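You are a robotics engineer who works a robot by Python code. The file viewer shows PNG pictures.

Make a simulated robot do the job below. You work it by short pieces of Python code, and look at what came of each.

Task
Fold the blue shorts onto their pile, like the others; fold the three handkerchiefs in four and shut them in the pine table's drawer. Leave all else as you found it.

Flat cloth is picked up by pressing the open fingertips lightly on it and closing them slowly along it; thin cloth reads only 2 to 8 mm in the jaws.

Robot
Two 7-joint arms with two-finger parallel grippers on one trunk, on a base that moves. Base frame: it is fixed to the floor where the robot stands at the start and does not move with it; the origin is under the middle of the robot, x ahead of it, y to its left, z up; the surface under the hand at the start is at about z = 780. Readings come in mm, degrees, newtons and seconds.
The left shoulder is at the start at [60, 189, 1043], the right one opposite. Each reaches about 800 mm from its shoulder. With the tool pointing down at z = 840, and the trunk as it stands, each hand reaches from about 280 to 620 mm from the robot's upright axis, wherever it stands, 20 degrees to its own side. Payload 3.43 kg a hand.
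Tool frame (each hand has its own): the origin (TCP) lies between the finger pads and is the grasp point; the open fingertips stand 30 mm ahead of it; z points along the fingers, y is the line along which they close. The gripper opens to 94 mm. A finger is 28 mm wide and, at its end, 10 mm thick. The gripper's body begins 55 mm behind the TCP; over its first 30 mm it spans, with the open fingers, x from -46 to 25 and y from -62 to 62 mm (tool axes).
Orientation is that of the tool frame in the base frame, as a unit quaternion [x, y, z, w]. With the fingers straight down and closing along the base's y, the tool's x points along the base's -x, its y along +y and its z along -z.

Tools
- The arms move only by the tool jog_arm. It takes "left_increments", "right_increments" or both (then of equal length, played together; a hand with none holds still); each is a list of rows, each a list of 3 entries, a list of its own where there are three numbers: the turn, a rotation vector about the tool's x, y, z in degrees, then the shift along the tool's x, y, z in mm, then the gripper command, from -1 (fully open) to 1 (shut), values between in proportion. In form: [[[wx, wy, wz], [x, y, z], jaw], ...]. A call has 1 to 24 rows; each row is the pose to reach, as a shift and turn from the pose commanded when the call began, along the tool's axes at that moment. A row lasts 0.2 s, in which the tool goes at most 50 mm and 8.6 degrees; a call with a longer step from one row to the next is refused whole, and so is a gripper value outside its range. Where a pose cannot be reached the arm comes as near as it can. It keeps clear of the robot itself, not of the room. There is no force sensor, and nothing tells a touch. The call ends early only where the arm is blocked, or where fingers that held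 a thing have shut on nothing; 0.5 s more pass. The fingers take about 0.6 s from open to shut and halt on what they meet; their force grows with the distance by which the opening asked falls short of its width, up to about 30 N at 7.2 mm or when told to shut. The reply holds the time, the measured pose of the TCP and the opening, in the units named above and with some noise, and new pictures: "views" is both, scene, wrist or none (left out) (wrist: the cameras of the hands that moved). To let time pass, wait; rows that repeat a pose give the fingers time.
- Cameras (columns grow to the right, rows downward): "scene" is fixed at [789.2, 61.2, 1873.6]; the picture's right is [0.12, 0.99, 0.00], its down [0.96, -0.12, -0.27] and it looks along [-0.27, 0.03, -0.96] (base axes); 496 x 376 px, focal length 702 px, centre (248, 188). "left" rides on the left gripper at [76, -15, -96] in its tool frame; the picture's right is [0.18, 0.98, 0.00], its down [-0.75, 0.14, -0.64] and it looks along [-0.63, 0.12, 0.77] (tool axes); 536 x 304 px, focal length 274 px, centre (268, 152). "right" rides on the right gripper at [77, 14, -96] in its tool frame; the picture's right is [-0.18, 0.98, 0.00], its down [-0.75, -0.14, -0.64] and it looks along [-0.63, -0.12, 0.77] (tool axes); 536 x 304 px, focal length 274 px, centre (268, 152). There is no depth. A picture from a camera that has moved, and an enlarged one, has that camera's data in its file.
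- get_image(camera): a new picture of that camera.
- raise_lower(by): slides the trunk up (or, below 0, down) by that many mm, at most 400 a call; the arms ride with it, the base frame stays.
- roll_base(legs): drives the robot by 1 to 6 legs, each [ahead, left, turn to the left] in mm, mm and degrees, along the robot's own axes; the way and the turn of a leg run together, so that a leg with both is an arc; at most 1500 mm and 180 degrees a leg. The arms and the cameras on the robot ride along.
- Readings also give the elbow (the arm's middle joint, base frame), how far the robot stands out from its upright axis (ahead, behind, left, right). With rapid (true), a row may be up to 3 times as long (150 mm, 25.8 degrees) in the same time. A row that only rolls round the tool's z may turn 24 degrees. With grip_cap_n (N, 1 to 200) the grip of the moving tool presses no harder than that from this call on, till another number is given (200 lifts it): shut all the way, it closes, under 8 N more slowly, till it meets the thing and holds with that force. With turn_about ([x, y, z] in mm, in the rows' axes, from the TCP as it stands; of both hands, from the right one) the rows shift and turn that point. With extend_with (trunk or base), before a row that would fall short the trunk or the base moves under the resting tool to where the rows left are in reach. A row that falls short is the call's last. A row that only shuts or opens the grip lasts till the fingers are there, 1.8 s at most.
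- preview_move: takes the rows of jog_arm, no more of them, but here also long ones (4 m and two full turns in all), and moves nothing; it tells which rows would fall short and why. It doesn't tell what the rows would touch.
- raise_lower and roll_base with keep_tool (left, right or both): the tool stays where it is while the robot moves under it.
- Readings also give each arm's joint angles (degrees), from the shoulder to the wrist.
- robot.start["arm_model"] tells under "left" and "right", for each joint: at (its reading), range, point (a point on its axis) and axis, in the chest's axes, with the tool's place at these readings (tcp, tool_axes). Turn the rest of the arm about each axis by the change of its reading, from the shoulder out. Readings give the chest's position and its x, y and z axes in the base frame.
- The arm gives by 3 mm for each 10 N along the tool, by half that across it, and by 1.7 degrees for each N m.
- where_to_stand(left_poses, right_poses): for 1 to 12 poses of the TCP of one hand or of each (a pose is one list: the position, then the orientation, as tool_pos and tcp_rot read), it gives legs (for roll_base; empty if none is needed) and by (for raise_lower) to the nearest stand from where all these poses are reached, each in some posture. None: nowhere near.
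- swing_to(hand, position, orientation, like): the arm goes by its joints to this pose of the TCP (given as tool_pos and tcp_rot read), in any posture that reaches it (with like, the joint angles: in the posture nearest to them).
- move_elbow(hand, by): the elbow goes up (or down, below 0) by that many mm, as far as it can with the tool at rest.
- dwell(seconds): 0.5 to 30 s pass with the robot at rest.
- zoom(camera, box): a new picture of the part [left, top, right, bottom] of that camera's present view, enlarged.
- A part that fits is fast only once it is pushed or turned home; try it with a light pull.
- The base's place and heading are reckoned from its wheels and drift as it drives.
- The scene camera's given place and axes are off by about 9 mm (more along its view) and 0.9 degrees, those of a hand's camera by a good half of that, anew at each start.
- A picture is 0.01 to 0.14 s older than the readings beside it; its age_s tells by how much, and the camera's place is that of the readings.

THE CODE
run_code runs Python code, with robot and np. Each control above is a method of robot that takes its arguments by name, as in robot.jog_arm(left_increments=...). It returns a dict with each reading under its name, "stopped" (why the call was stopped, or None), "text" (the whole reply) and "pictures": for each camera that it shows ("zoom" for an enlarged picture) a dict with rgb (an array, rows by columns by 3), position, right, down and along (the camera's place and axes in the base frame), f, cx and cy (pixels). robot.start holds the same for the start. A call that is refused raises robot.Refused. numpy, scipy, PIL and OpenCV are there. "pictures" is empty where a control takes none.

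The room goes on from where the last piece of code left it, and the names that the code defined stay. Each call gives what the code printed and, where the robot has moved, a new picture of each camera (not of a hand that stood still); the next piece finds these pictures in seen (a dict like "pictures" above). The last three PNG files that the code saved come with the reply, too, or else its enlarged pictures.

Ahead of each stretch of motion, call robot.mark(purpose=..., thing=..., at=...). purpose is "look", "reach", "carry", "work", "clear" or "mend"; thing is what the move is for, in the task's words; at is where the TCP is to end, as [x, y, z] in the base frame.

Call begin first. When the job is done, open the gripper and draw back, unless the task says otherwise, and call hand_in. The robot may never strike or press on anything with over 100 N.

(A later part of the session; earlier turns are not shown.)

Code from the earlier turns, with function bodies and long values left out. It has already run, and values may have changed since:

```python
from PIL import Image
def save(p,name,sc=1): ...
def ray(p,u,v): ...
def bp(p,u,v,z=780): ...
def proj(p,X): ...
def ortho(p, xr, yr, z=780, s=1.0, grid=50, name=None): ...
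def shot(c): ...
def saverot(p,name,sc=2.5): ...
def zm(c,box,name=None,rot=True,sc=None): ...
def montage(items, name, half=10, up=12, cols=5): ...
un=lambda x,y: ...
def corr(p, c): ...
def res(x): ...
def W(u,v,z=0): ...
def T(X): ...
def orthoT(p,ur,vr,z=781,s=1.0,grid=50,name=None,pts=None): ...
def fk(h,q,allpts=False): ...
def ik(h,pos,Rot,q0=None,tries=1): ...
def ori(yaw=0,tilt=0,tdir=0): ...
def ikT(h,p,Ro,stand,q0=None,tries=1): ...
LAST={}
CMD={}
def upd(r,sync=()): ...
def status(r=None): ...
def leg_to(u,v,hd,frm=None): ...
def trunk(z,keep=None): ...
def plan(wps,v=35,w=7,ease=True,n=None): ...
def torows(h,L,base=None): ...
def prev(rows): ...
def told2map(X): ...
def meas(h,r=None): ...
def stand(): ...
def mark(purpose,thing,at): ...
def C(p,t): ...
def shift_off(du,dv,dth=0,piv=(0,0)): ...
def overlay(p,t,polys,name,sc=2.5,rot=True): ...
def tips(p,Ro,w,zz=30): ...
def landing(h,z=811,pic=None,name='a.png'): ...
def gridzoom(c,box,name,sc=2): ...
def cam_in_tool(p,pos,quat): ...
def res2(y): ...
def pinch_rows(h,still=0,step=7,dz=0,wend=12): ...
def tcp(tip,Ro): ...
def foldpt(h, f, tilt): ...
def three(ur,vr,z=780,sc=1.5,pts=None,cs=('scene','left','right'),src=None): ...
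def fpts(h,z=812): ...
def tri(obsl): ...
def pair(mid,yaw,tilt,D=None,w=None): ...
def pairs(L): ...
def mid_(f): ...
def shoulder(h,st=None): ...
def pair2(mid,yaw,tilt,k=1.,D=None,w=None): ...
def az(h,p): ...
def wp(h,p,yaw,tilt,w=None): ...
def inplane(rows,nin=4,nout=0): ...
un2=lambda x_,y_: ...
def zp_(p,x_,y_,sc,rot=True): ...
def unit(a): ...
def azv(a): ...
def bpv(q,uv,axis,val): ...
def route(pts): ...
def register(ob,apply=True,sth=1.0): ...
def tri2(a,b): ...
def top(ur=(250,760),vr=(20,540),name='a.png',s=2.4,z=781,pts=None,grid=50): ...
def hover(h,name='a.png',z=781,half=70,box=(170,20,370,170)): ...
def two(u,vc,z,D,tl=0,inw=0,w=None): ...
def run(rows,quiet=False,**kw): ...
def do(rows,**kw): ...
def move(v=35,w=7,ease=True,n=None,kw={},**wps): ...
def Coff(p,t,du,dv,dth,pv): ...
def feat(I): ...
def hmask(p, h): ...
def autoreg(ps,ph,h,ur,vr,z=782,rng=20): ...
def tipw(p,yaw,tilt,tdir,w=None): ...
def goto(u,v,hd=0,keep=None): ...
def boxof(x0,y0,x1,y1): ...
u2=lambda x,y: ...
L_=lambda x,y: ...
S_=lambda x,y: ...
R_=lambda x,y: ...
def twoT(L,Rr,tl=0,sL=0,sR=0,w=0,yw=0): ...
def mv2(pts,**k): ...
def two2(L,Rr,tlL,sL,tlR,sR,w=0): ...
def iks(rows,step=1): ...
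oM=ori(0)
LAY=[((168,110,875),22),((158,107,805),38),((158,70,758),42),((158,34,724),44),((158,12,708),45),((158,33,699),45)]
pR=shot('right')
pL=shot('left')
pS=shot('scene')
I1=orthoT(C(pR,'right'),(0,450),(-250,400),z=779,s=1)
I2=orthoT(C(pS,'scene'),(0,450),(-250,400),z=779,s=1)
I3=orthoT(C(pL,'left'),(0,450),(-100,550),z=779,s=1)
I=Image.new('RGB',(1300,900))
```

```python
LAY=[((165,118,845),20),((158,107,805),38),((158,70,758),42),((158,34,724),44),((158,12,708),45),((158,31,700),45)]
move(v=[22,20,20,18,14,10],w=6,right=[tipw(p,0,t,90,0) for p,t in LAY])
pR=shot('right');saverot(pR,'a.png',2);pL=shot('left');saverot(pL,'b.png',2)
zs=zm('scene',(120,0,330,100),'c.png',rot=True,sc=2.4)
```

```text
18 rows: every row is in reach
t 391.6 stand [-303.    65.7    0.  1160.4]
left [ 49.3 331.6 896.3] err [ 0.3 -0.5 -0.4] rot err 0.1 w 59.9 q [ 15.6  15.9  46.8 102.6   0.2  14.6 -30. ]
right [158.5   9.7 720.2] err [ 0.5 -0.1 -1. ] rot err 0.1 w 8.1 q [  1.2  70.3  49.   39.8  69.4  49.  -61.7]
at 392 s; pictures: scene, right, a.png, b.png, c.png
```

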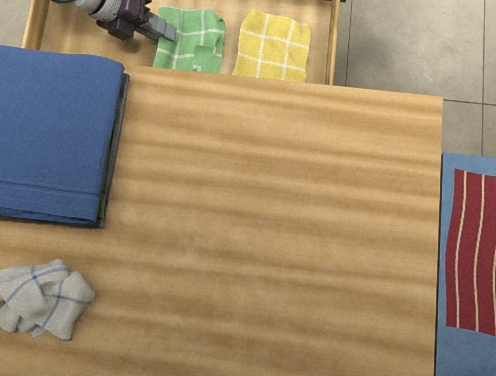

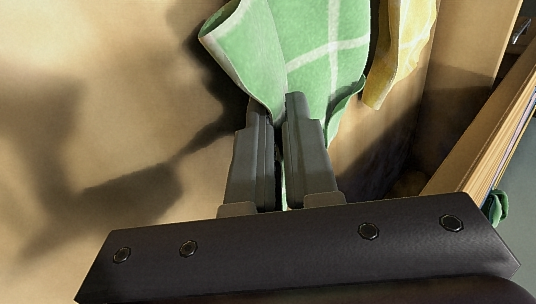

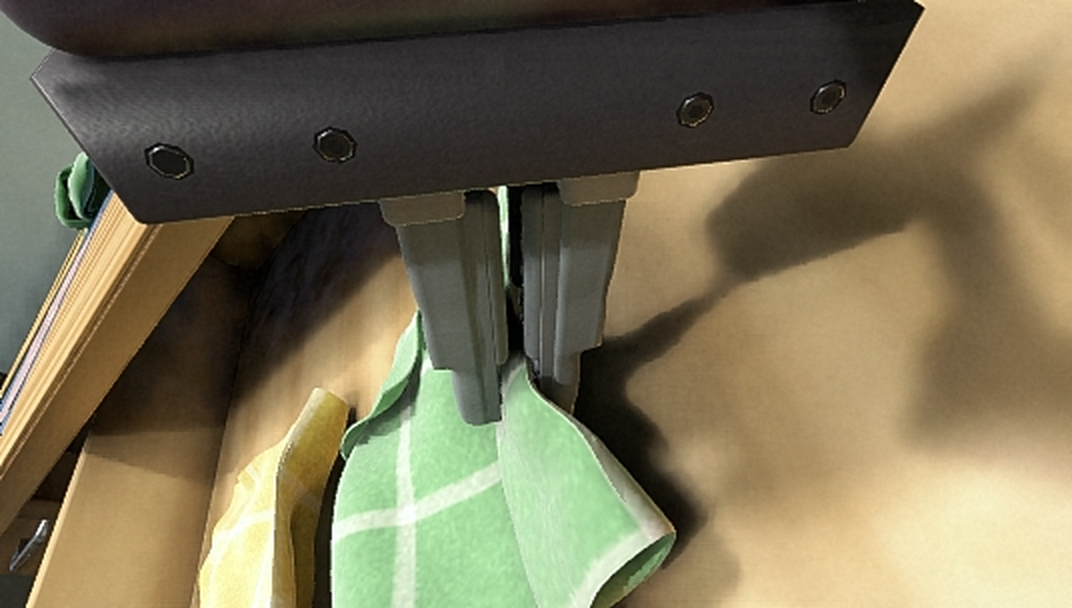

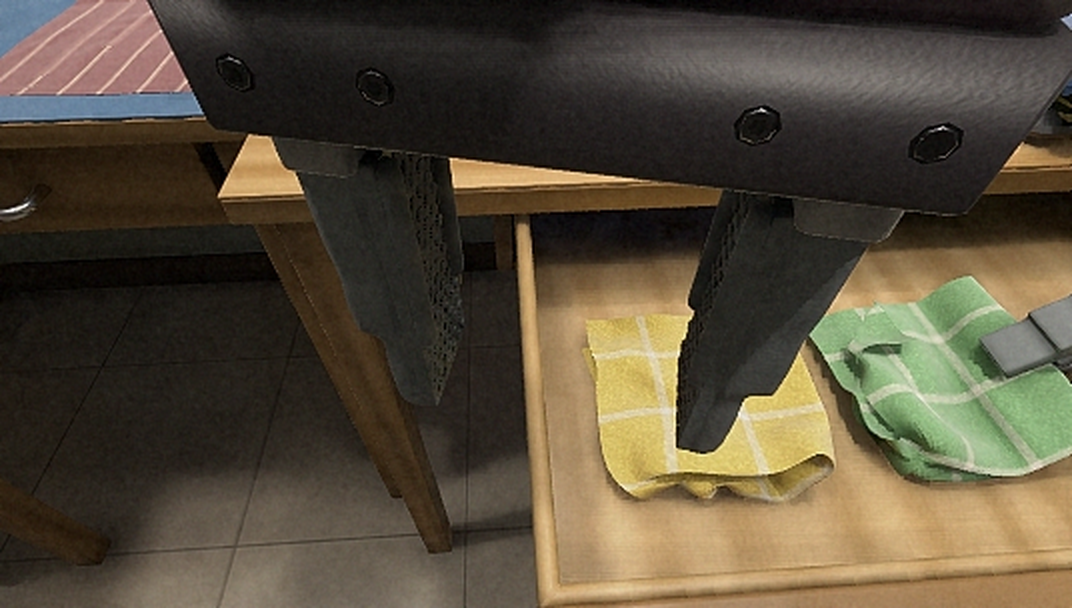

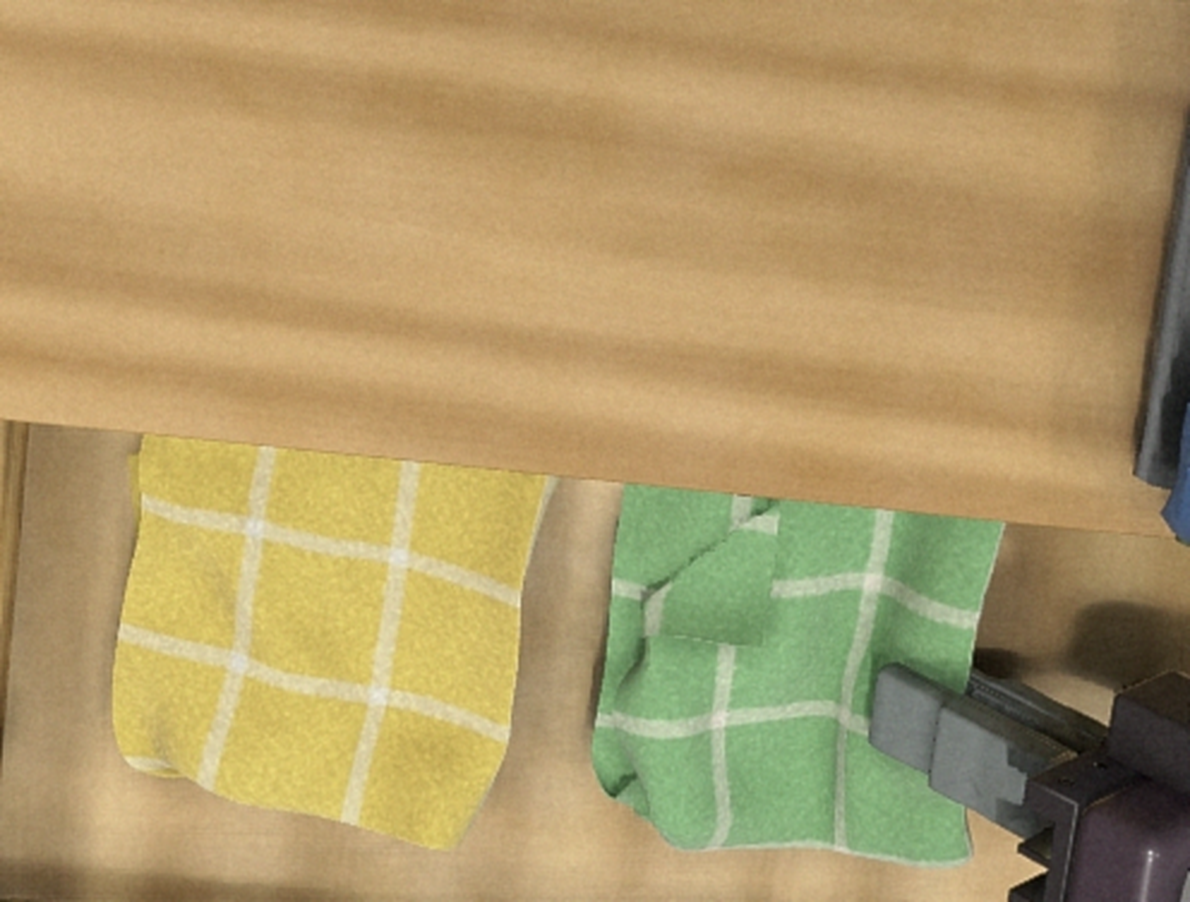

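```python
zl2=zm('left',(0,50,150,175),'a.png',sc=2.5)
zs2=zm('scene',(165,0,245,80),'b.png',rot=True,sc=2.4)
orthoT(C(zs2,'scene'),(70,240),(-10,160),z=690,s=5,grid=10,name='c.png')
```

```text
at 392 s; pictures: a.png, b.png, c.png
```

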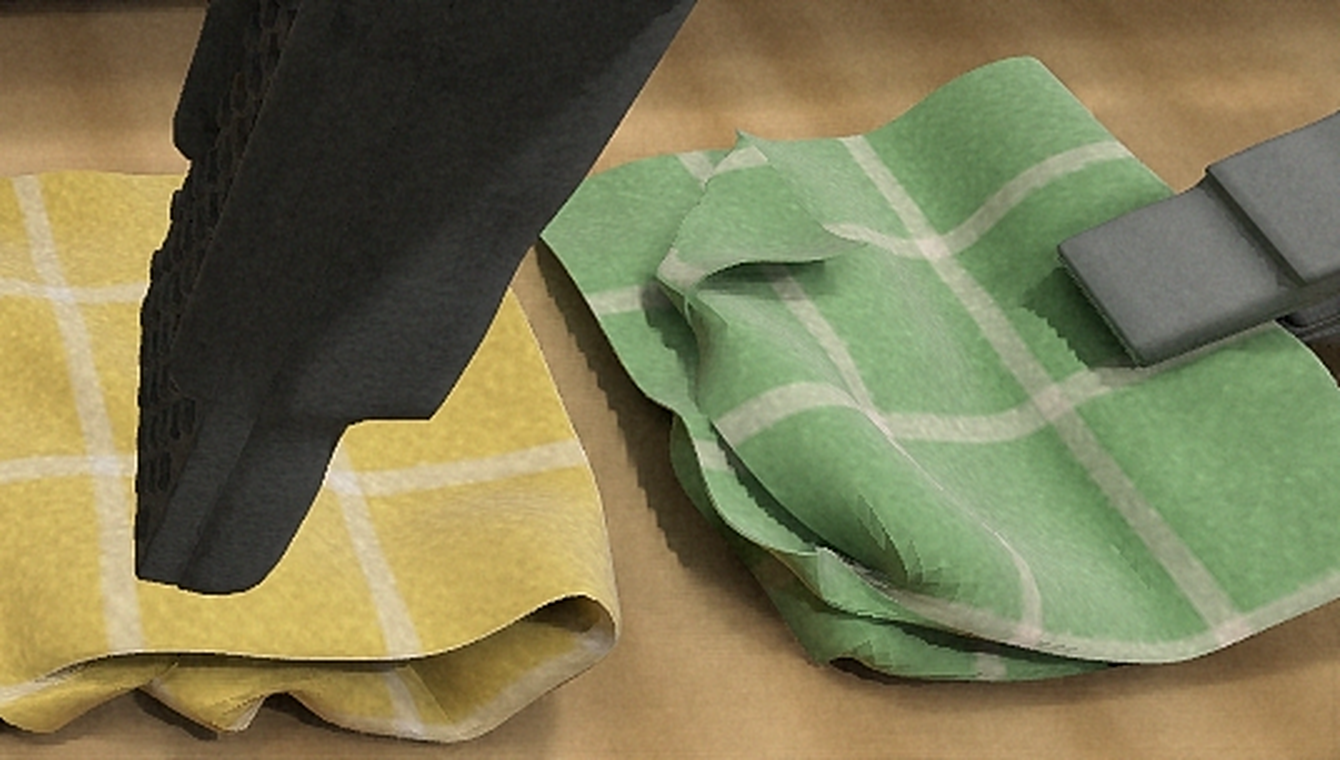

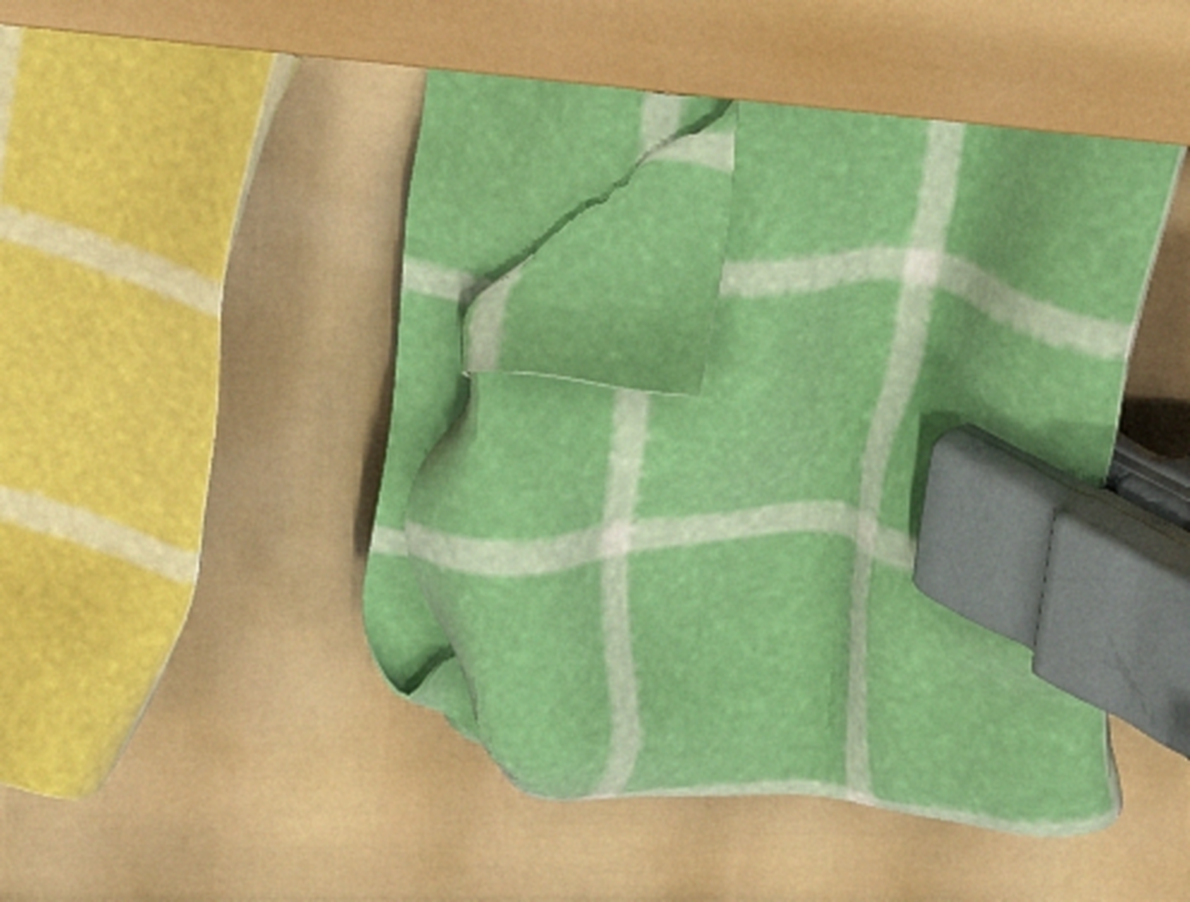

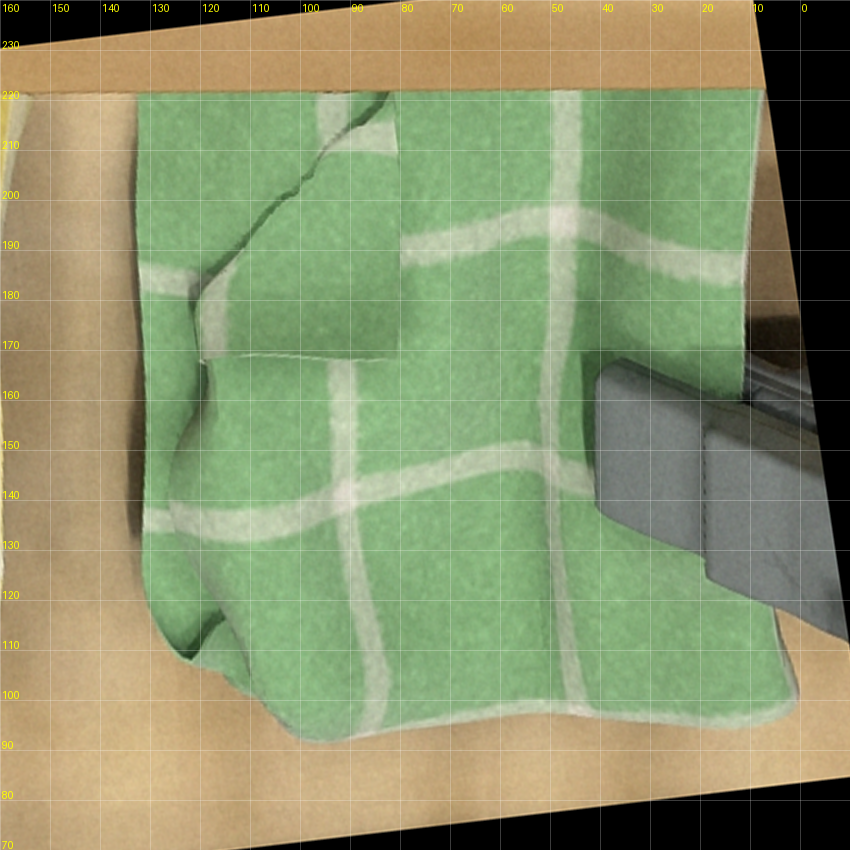

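```python
qs=C(zs2,'scene');ql=C(zl2,'left')
S_=lambda x,y:(qs,zp_(zs2,x,y,2.4));L_=lambda x,y:(ql,zp_(zl2,x,y,2.5))
for nm,a,b in [('tip',(702,393),(868,243)),('flap line',(733,150),(762,155)),('flap left',(480,370),(690,283)),('x near',(617,540),(880,420)),('x far',(922,265),(935,248)),('x mid',(868,522),(1052,408)),('layer2 edge',(404,272),(595,305)),('top left line',(408,540),(725,432)),('finger',(915,580),(1140,366)),('finger',(936,445),(1058,245)),('yellow',(220,300),(540,335))]:
    print(nm,tri([S_(*a),L_(*b)]))
p,Ro=meas('right');print([np.round(t,1) for t in tips(p,Ro,8.1)])
```

```text
tip (array([175.4,  80.9, 705.9]), [array([-3.2, -3.2]), array([3.9, 0.5])])
flap line (array([212.4,  79.7, 691.8]), [array([-3.6, -3.2]), array([3.7, 0.4])])
flap left (array([172.1, 117.4, 698.2]), [array([-1.7, -1.5]), array([1.8, 0.3])])
x near (array([140.2,  89.5, 691.9]), [array([-3.3, -3.4]), array([4.3, 0.8])])
x far (array([190.6,  44.2, 681.8]), [array([-4.1, -4.2]), array([4.8, 0.6])])
x mid (array([144.7,  47.1, 686.1]), [array([-4.6, -5.2]), array([6.4, 1.2])])
layer2 edge (array([179.4, 129.6, 681. ]), [array([-3.7, -3. ]), array([3.7, 0.5])])
top left line (array([137.7, 124.5, 694.2]), [array([-2.7, -2.5]), array([3.3, 0.6])])
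finger (array([143.6,  40.4, 703.4]), [array([-5., -6.]), array([7.7, 1.3])])
finger (array([171.4,  42. , 707.7]), [array([-3.1, -3.5]), array([4.2, 0.6])])
yellow (array([170.1, 154.6, 686.3]), [array([-15.3, -11.7]), array([15.3,  2.4])])
[array([[172.5,  33.8, 701.8],
       [144.5,  33.8, 701.9],
       [144.5,  40.8, 708.9],
       [172.5,  40.8, 708.9],
       [172.5,  33.8, 701.8]]), array([[172.5,  28. , 696.1],
       [144.5,  28. , 696.1],
       [144.5,  20.9, 689.1],
       [172.5,  21. , 689. ],
       [172.5,  28. , 696.1]])]
at 392 s; pictures: none, as the robot has not moved
```

```python
ST=[tipw((159,70,691),-45,12,-50,0),tipw((180,88,690),-45,15,-40,0),tipw((200,105,688),-45,19,-30,0),tipw((226,128,686.5),-45,24,-20,0),tipw((222,140,730),-45,24,-20,0),tipw((170,170,810),-40,10,-20,0)]
app=[tipw((125,160,820),-35,6,-50,10),tipw((152,72,745),-45,12,-50,0),tipw((156,67,706),-45,12,-50,0)]
rows=plan({'left':app+ST},25,6);iks(rows,3);print(prev(rows)['text'][:300])
mark('mend','green handkerchief, dog-ear',ST[3][0])
move(v=[35,25,14],w=6,left=app)
pL=shot('left');saverot(pL,'a.png',2)
zs2=zm('scene',(150,0,290,100),'b.png',rot=True,sc=2.2)
orthoT(C(pL,'left'),(100,250),(20,170),z=695,s=6,grid=10,name='c.png')
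```

```text
left [ 13.  16.  47. 102.   1.  14. -30.] 0.0
left [  1.  20.  47.  97.   8.  14. -32.] 0.0
left [ -8.  27.  47.  89.  13.  14. -36.] 0.0
left [-16.  34.  48.  79.  20.  13. -41.] 0.0
left [-22.  44.  52.  64.  29.  11. -51.] 0.0
left [-21.  57.  53.  50.  33.  10. -56.] 0.0
left [-14.  56.  71.  27.  39.   4. -69.] 0.0
left [-12.  40.  68.  48.  33.   5. -65.] 0.0
left [-11.  35.  48.  76.  10.  10. -40.] 0.0
left [-11.  34.  47.  77.   9.  11. -38.] 0.0
26 rows: every row is in reach
every row is in reach
15 rows: every row is in reach
t 395.8 stand [-303.    65.7    0.  1160.4]
left [152.7  72.7 734.9] err [ 0.7  0.9 -0.4] rot err 0.2 w 0.0 q [-21.5  52.8  53.4  54.   32.7  10.7 -55.2]
right [158.6   9.  720.4] err [ 0.6 -0.8 -0.8] rot err 0.1 w 8.1 q [  1.2  70.   49.2  39.9  69.5  49.  -61.9]
at 396 s; pictures: scene, left, a.png, b.png, c.png
```

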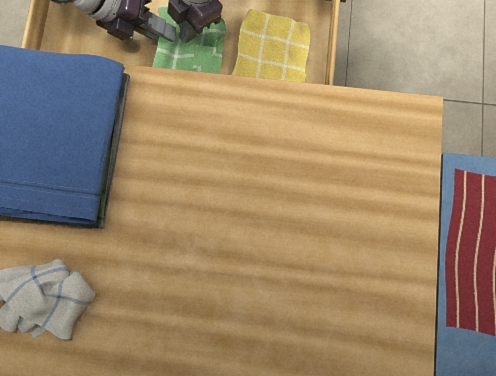

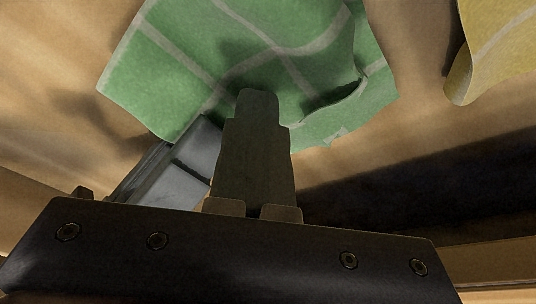

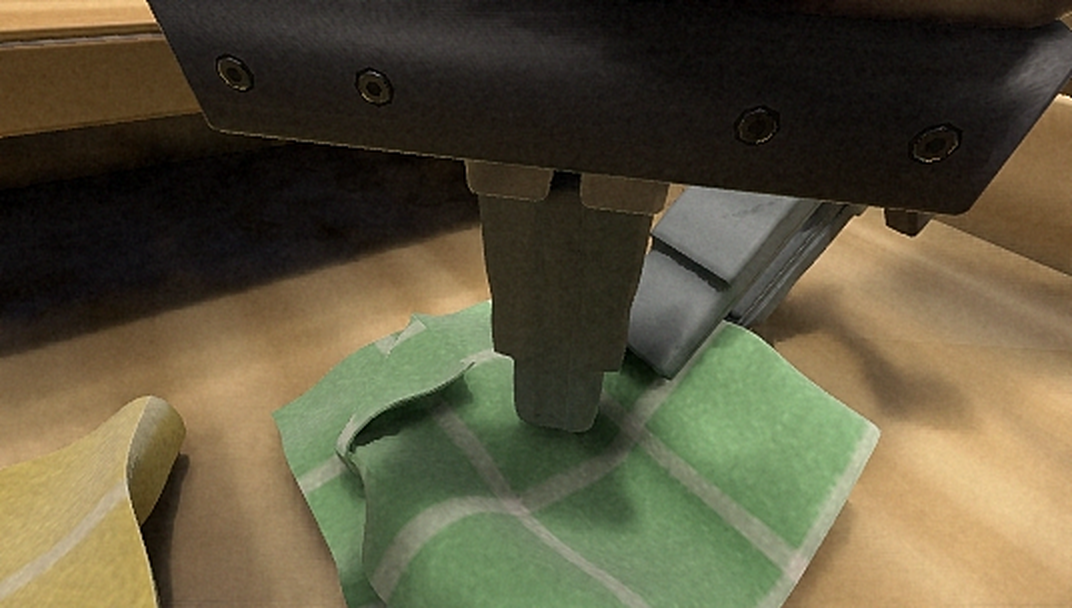

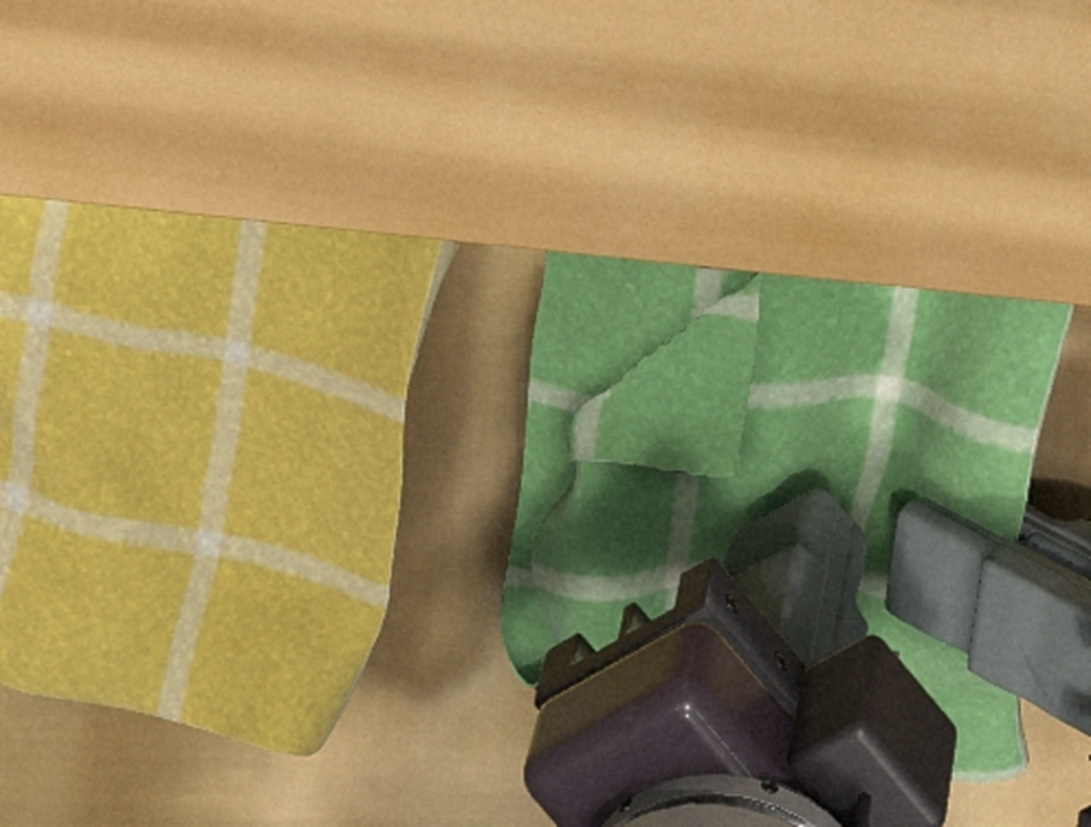

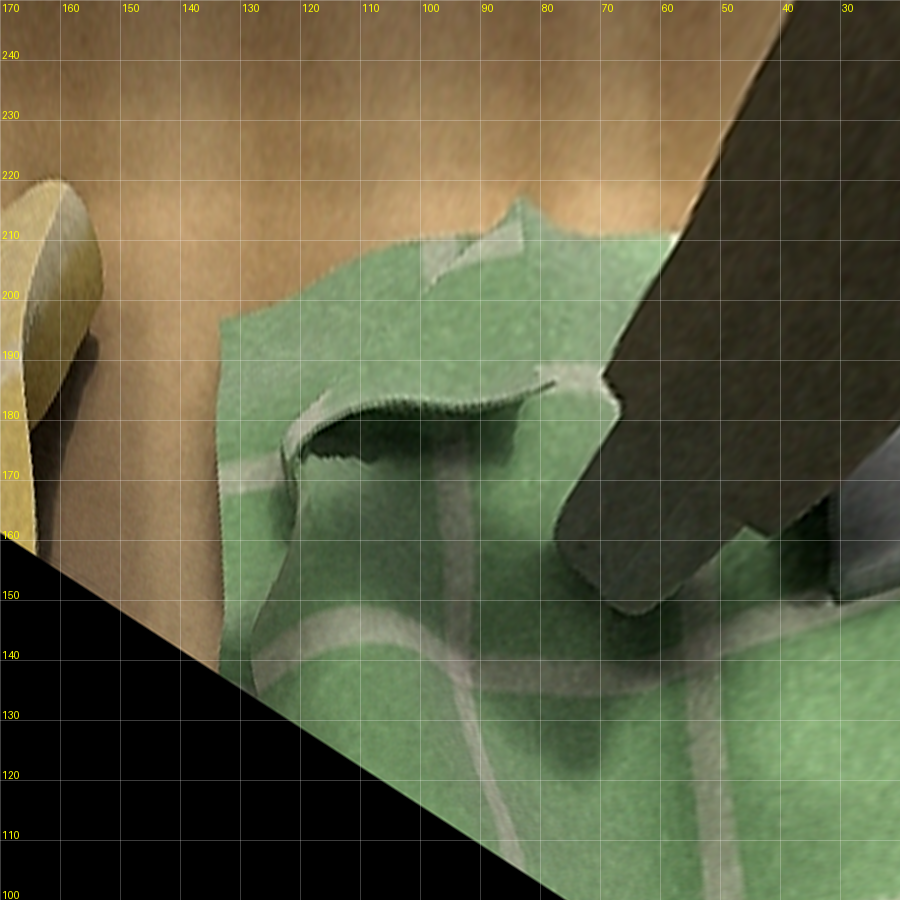

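```python
move(v=[10,10,10,10,18,30],w=6,left=ST)
pL=shot('left');saverot(pL,'a.png',2)
zs2=zm('scene',(150,0,290,100),'b.png',rot=True,sc=2.2)
pR=shot('right');saverot(pR,'c.png',2)
```

```text
18 rows: every row is in reach
t 400.0 stand [-303.    65.7    0.  1160.4]
left [165.7 172.9 838.6] err [ 0.6  1.1 -0.9] rot err 0.2 w 0.0 q [ -9.9  39.   37.1  85.7  12.8   8.4 -42.8]
right [158.8   9.2 720.3] err [ 0.8 -0.6 -0.9] rot err 0.1 w 8.1 q [  1.2  70.   49.2  39.9  69.5  49.  -61.9]
at 400 s; pictures: scene, left, a.png, b.png, c.png
```

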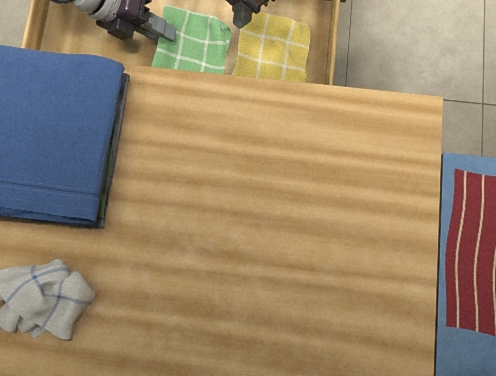

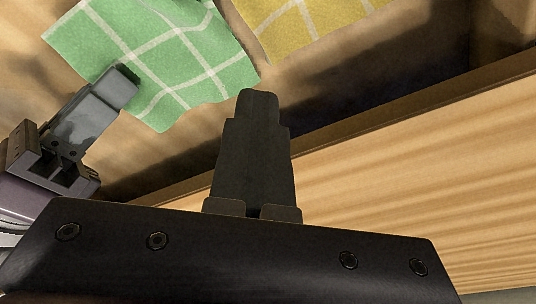

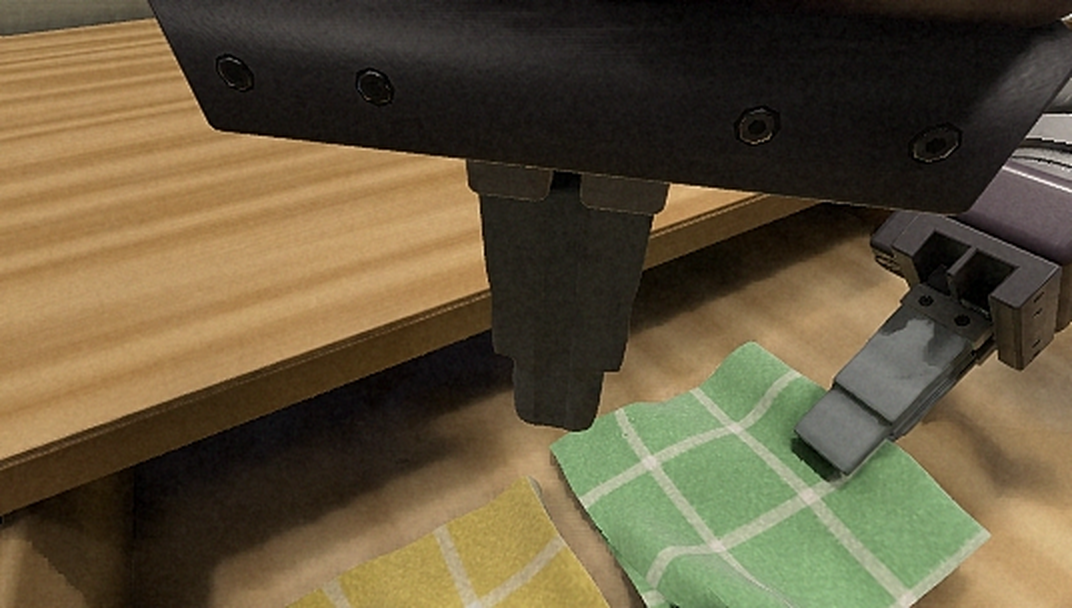

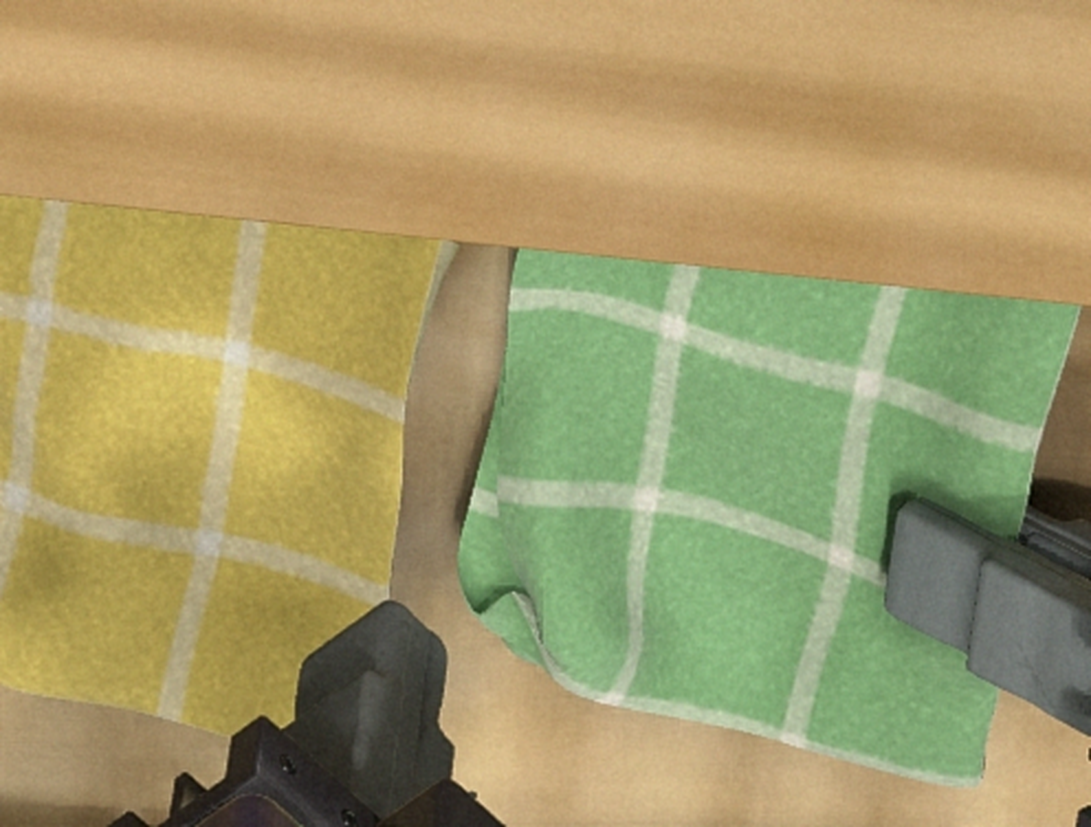

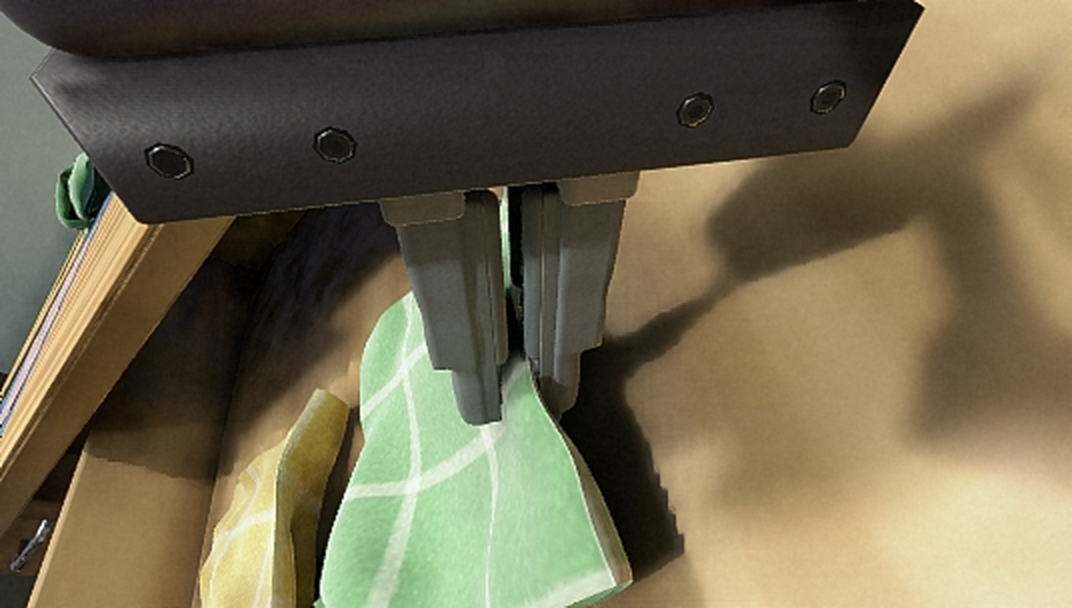

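```python
mark('clear','green handkerchief',(70,-100,975))
run({'right':[(CMD['right'][0]+[0,0,1],CMD['right'][1],24)]},quiet=True)
move(v=[12,25,35],w=7,right=[tipw((158,-12,712),0,45,90,26),tipw((150,-45,780),0,35,90,30),((65,-100,975),ori(0),32)],left=[((160,178,845),CMD['left'][1],0),((130,190,890),ori(-25,5,-20),10),((60,200,975),ori(0),32)])
zs2=zm('scene',(130,0,340,100),'a.png',rot=True,sc=2.4)
pL=shot('left');saverot(pL,'b.png',2);pR=shot('right');saverot(pR,'c.png',2)
```

```text
14 rows: every row is in reach
t 404.9 stand [-303.    65.7    0.  1160.2]
left [ 60.  200.6 974.2] err [ 0.   0.6 -0.8] rot err 0.2 w 31.1 q [ -9.4  11.7  29.8 114.2  -0.3  24.2   9.4]
right [  65.4 -100.2  973.9] err [ 0.4 -0.2 -1.1] rot err 0.5 w 30.3 q [ -4.8   4.1  42.4 105.8   0.6  27.3   4.7]
at 405 s; pictures: scene, right, left, a.png, b.png, c.png
```

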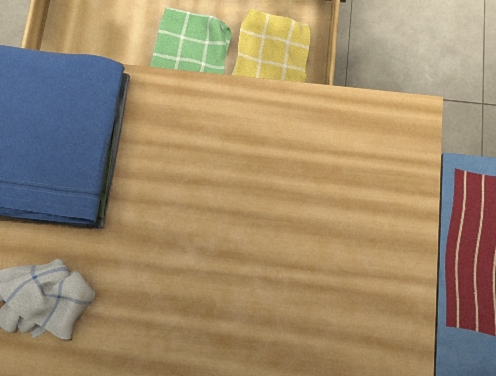

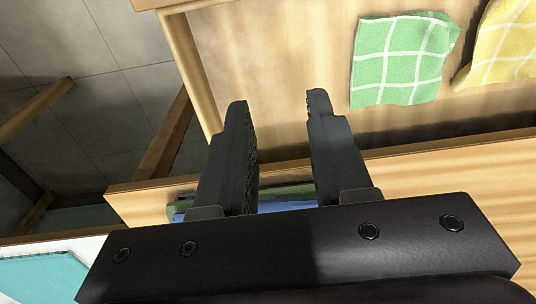

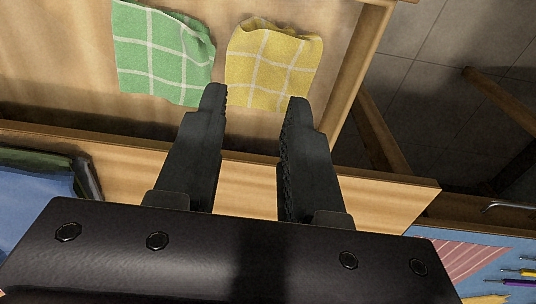

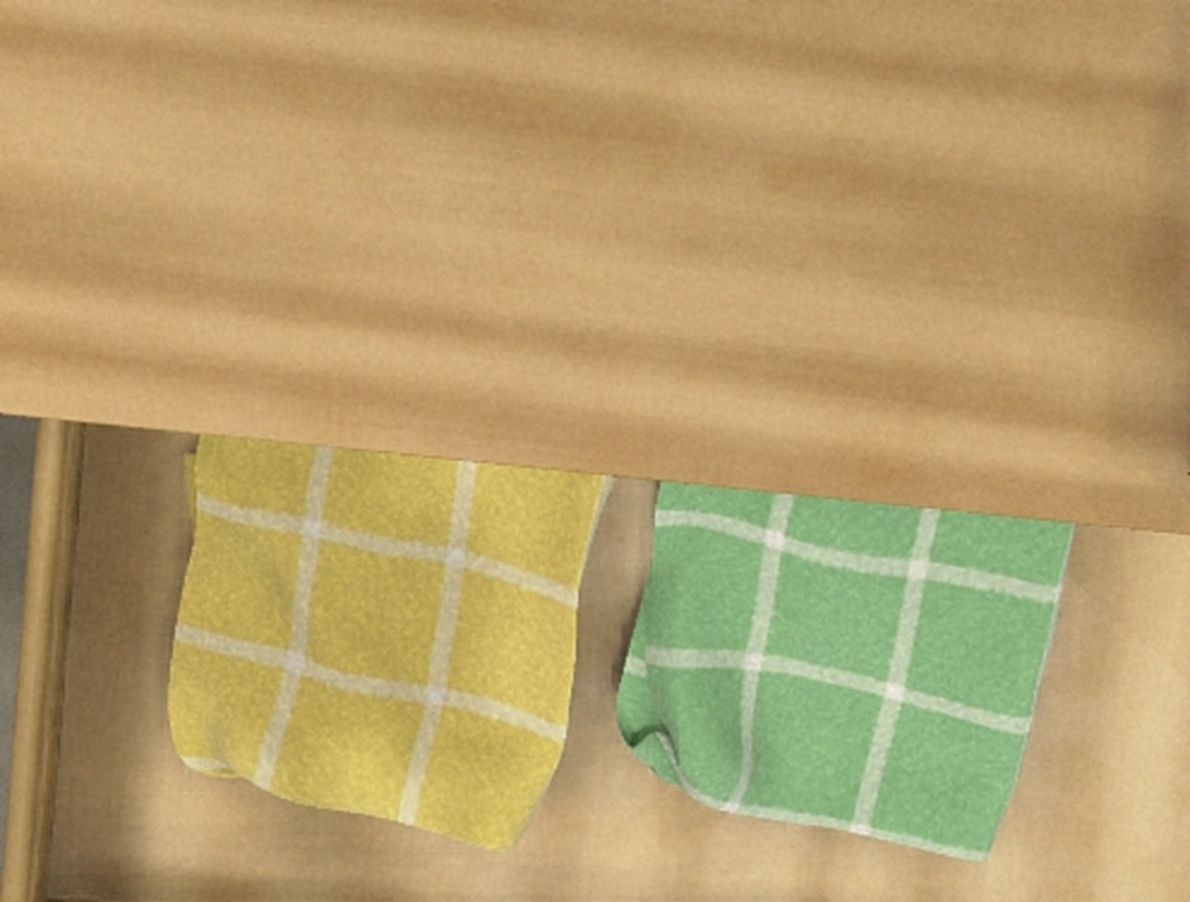

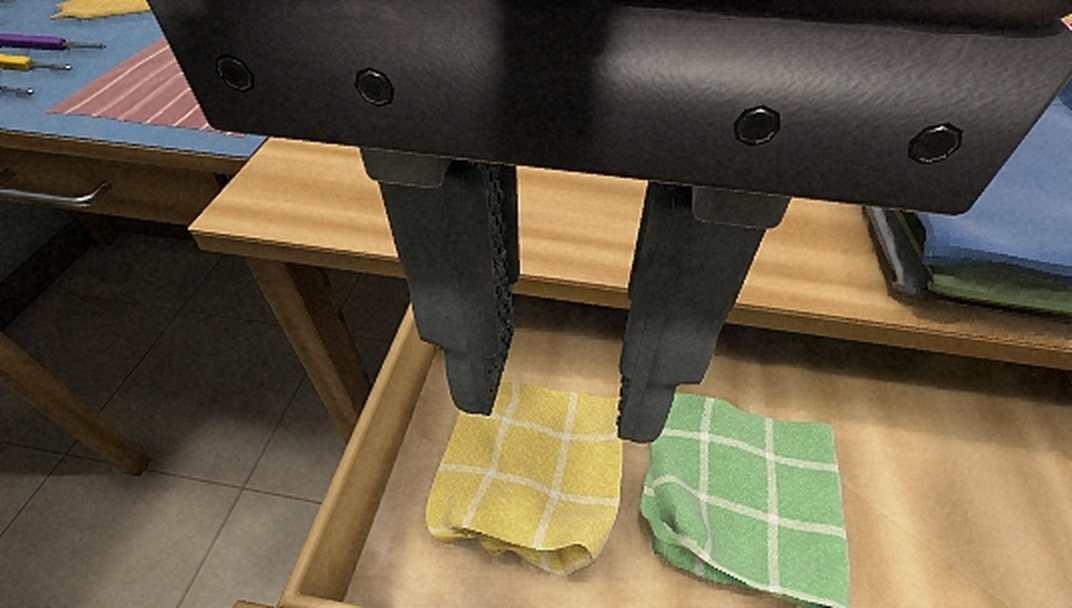

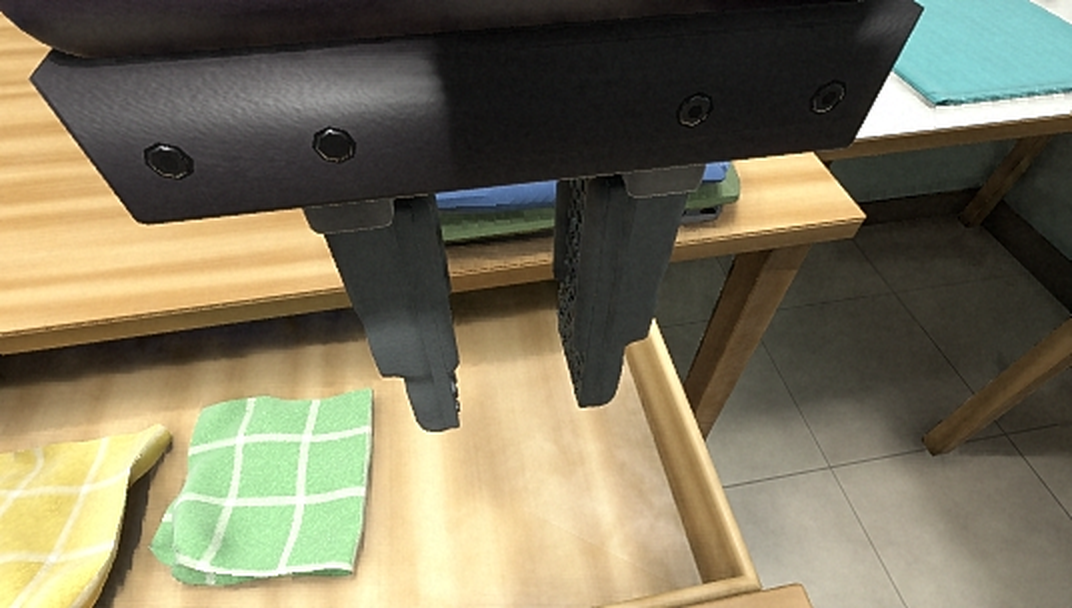

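```python
mark('reach','pink handkerchief',(900,-720,810))
trunk(1280)
goto(-120,-722,0)
goto(410,-722,0)
pL=shot('left');saverot(pL,'a.png',2.5);pR=shot('right');saverot(pR,'b.png',2.5)
```

```text
t 406.9 stand [-303.    65.7    0.  1279.4]
left [  60.9  201.1 1093.7] err [0. 0. 0.] rot err 0.0 w 31.1 q [ -9.3  12.   29.2 114.6  -0.2  24.2   9.2]
right [  66.5 -100.8 1093.1] err [0. 0. 0.] rot err 0.0 w 30.3 q [ -4.8   4.1  42.4 105.6   0.6  27.6   4.6]
t 411.7 stand [-112.9 -705.8    1.4 1279.4]
left [ 249.  -557.7 1094.5] err [0. 0. 0.] rot err 0.0 w 31.1 q [ -9.3  11.9  29.1 114.6  -0.3  24.3   9.2]
right [ 260.5 -858.9 1093.9] err [0. 0. 0.] rot err 0.0 w 30.3 q [ -4.8   4.   42.4 105.7   0.6  27.7   4.7]
t 414.9 stand [ 395.2 -723.8   -0.1 1279.4]
left [ 759.1 -586.3 1094.7] err [0. 0. 0.] rot err 0.0 w 31.1 q [ -9.3  11.8  29.1 114.7  -0.3  24.3   9.2]
right [ 762.5 -888.  1094.4] err [0. 0. 0.] rot err 0.0 w 30.3 q [ -4.8   3.9  42.4 105.8   0.6  27.6   4.7]
at 415 s; pictures: scene, right, left, a.png, b.png
```

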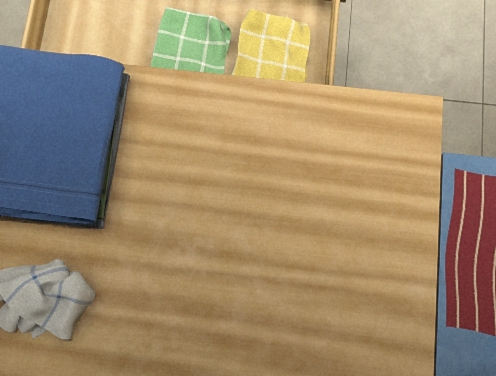

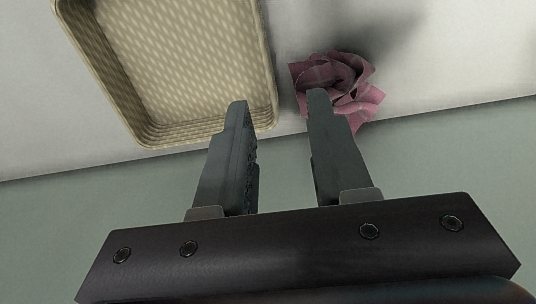

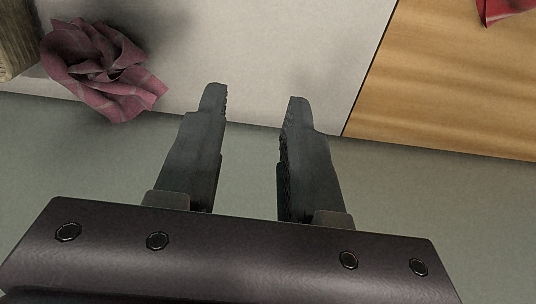

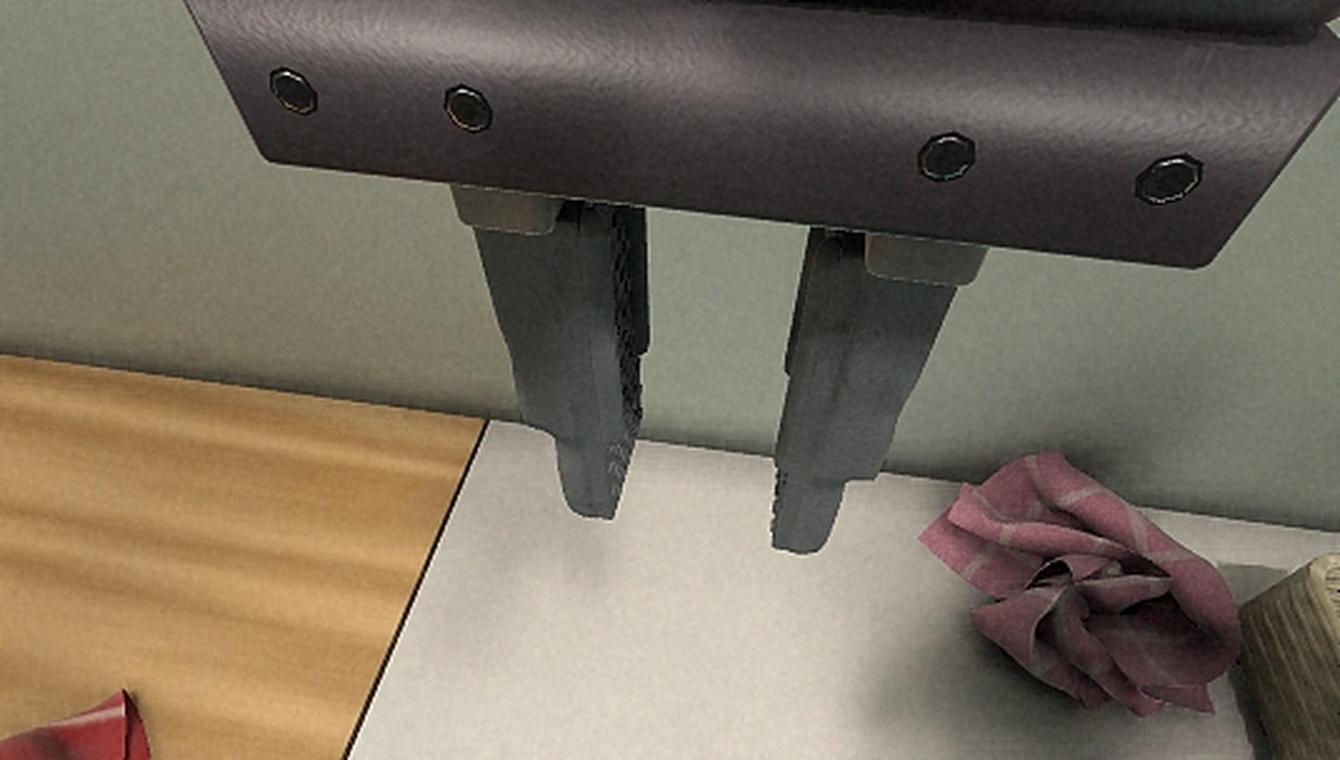

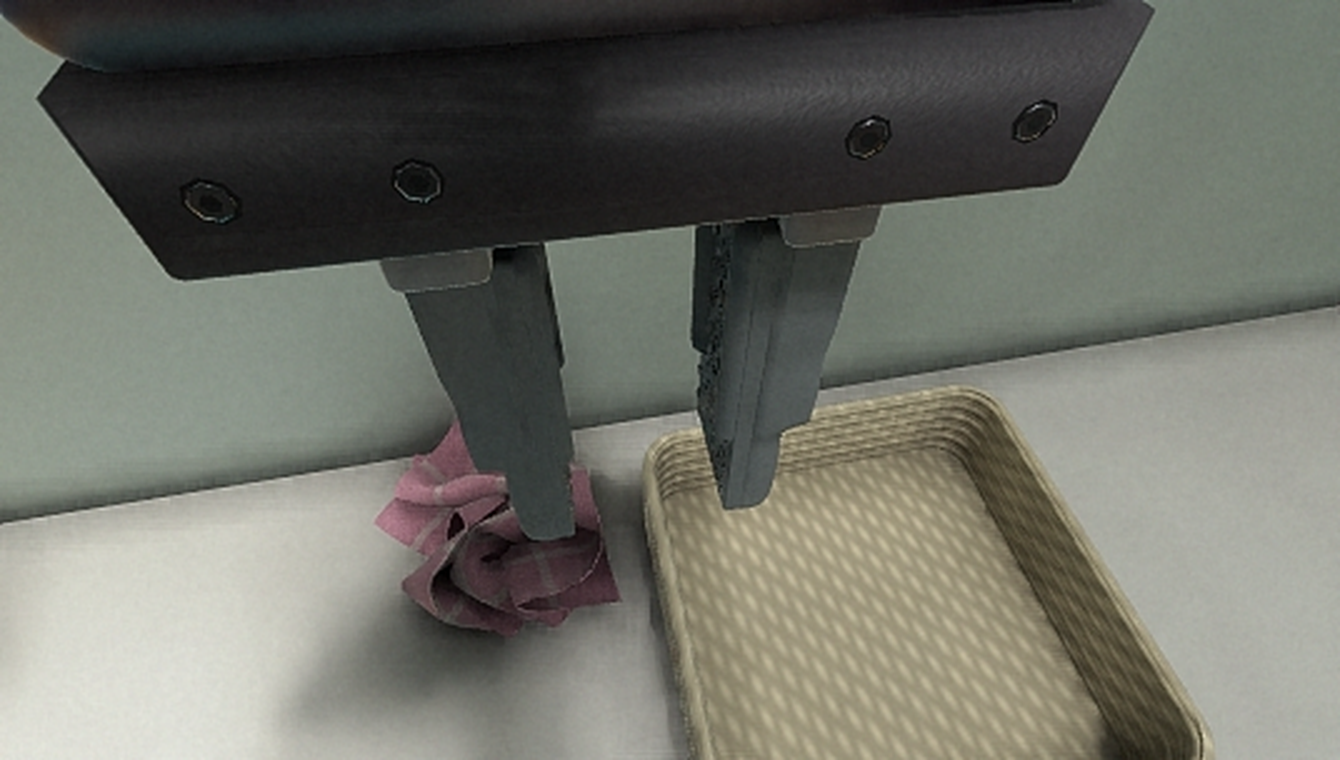

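```python
zpl=zm('left',boxof(890,440,1270,730),'a.png',sc=2.5)
zpr=zm('right',boxof(350,410,660,660),'b.png',sc=2.5)
ql=C(pL,'left');qr=C(pR,'right')
print('pine corner',T(bp(ql,*un(487,420),779)),'wall',T(bp(ql,*un(0,355),779)),T(bp(ql,*un(770,457),779)),T(bp(ql,*un(1300,527),779)))
print('wall R',T(bp(qr,*un(0,523),779)),T(bp(qr,*un(380,462),779)),T(bp(qr,*un(1300,311),779)))
print('gap',T(bp(ql,*un(347,758),779)))
print('P1',tri([(ql,un(918,538)),(qr,un(374,521))]),'P3',tri([(ql,un(1214,713)),(qr,un(621,601))]))
```

```text
pine corner [ 967.9 -403.4  779. ] wall [960.1   9.6 779. ] [ 972.6 -616.5  779. ] [ 979.8 -972.5  779. ]
wall R [ 975.7 -476.8  779. ] [ 978.5 -723.3  779. ] [  990.4 -1478.2   779. ]
gap [ 736.6 -409.6  779. ]
P1 (array([ 932.4, -721. ,  772. ]), [array([-0.1,  1.6]), array([-0.2, -1.6])]) P3 (array([ 846.6, -878.2,  775.8]), [array([0.1, 1.1]), array([-0.1, -1. ])])
at 415 s; pictures: a.png, b.png
```

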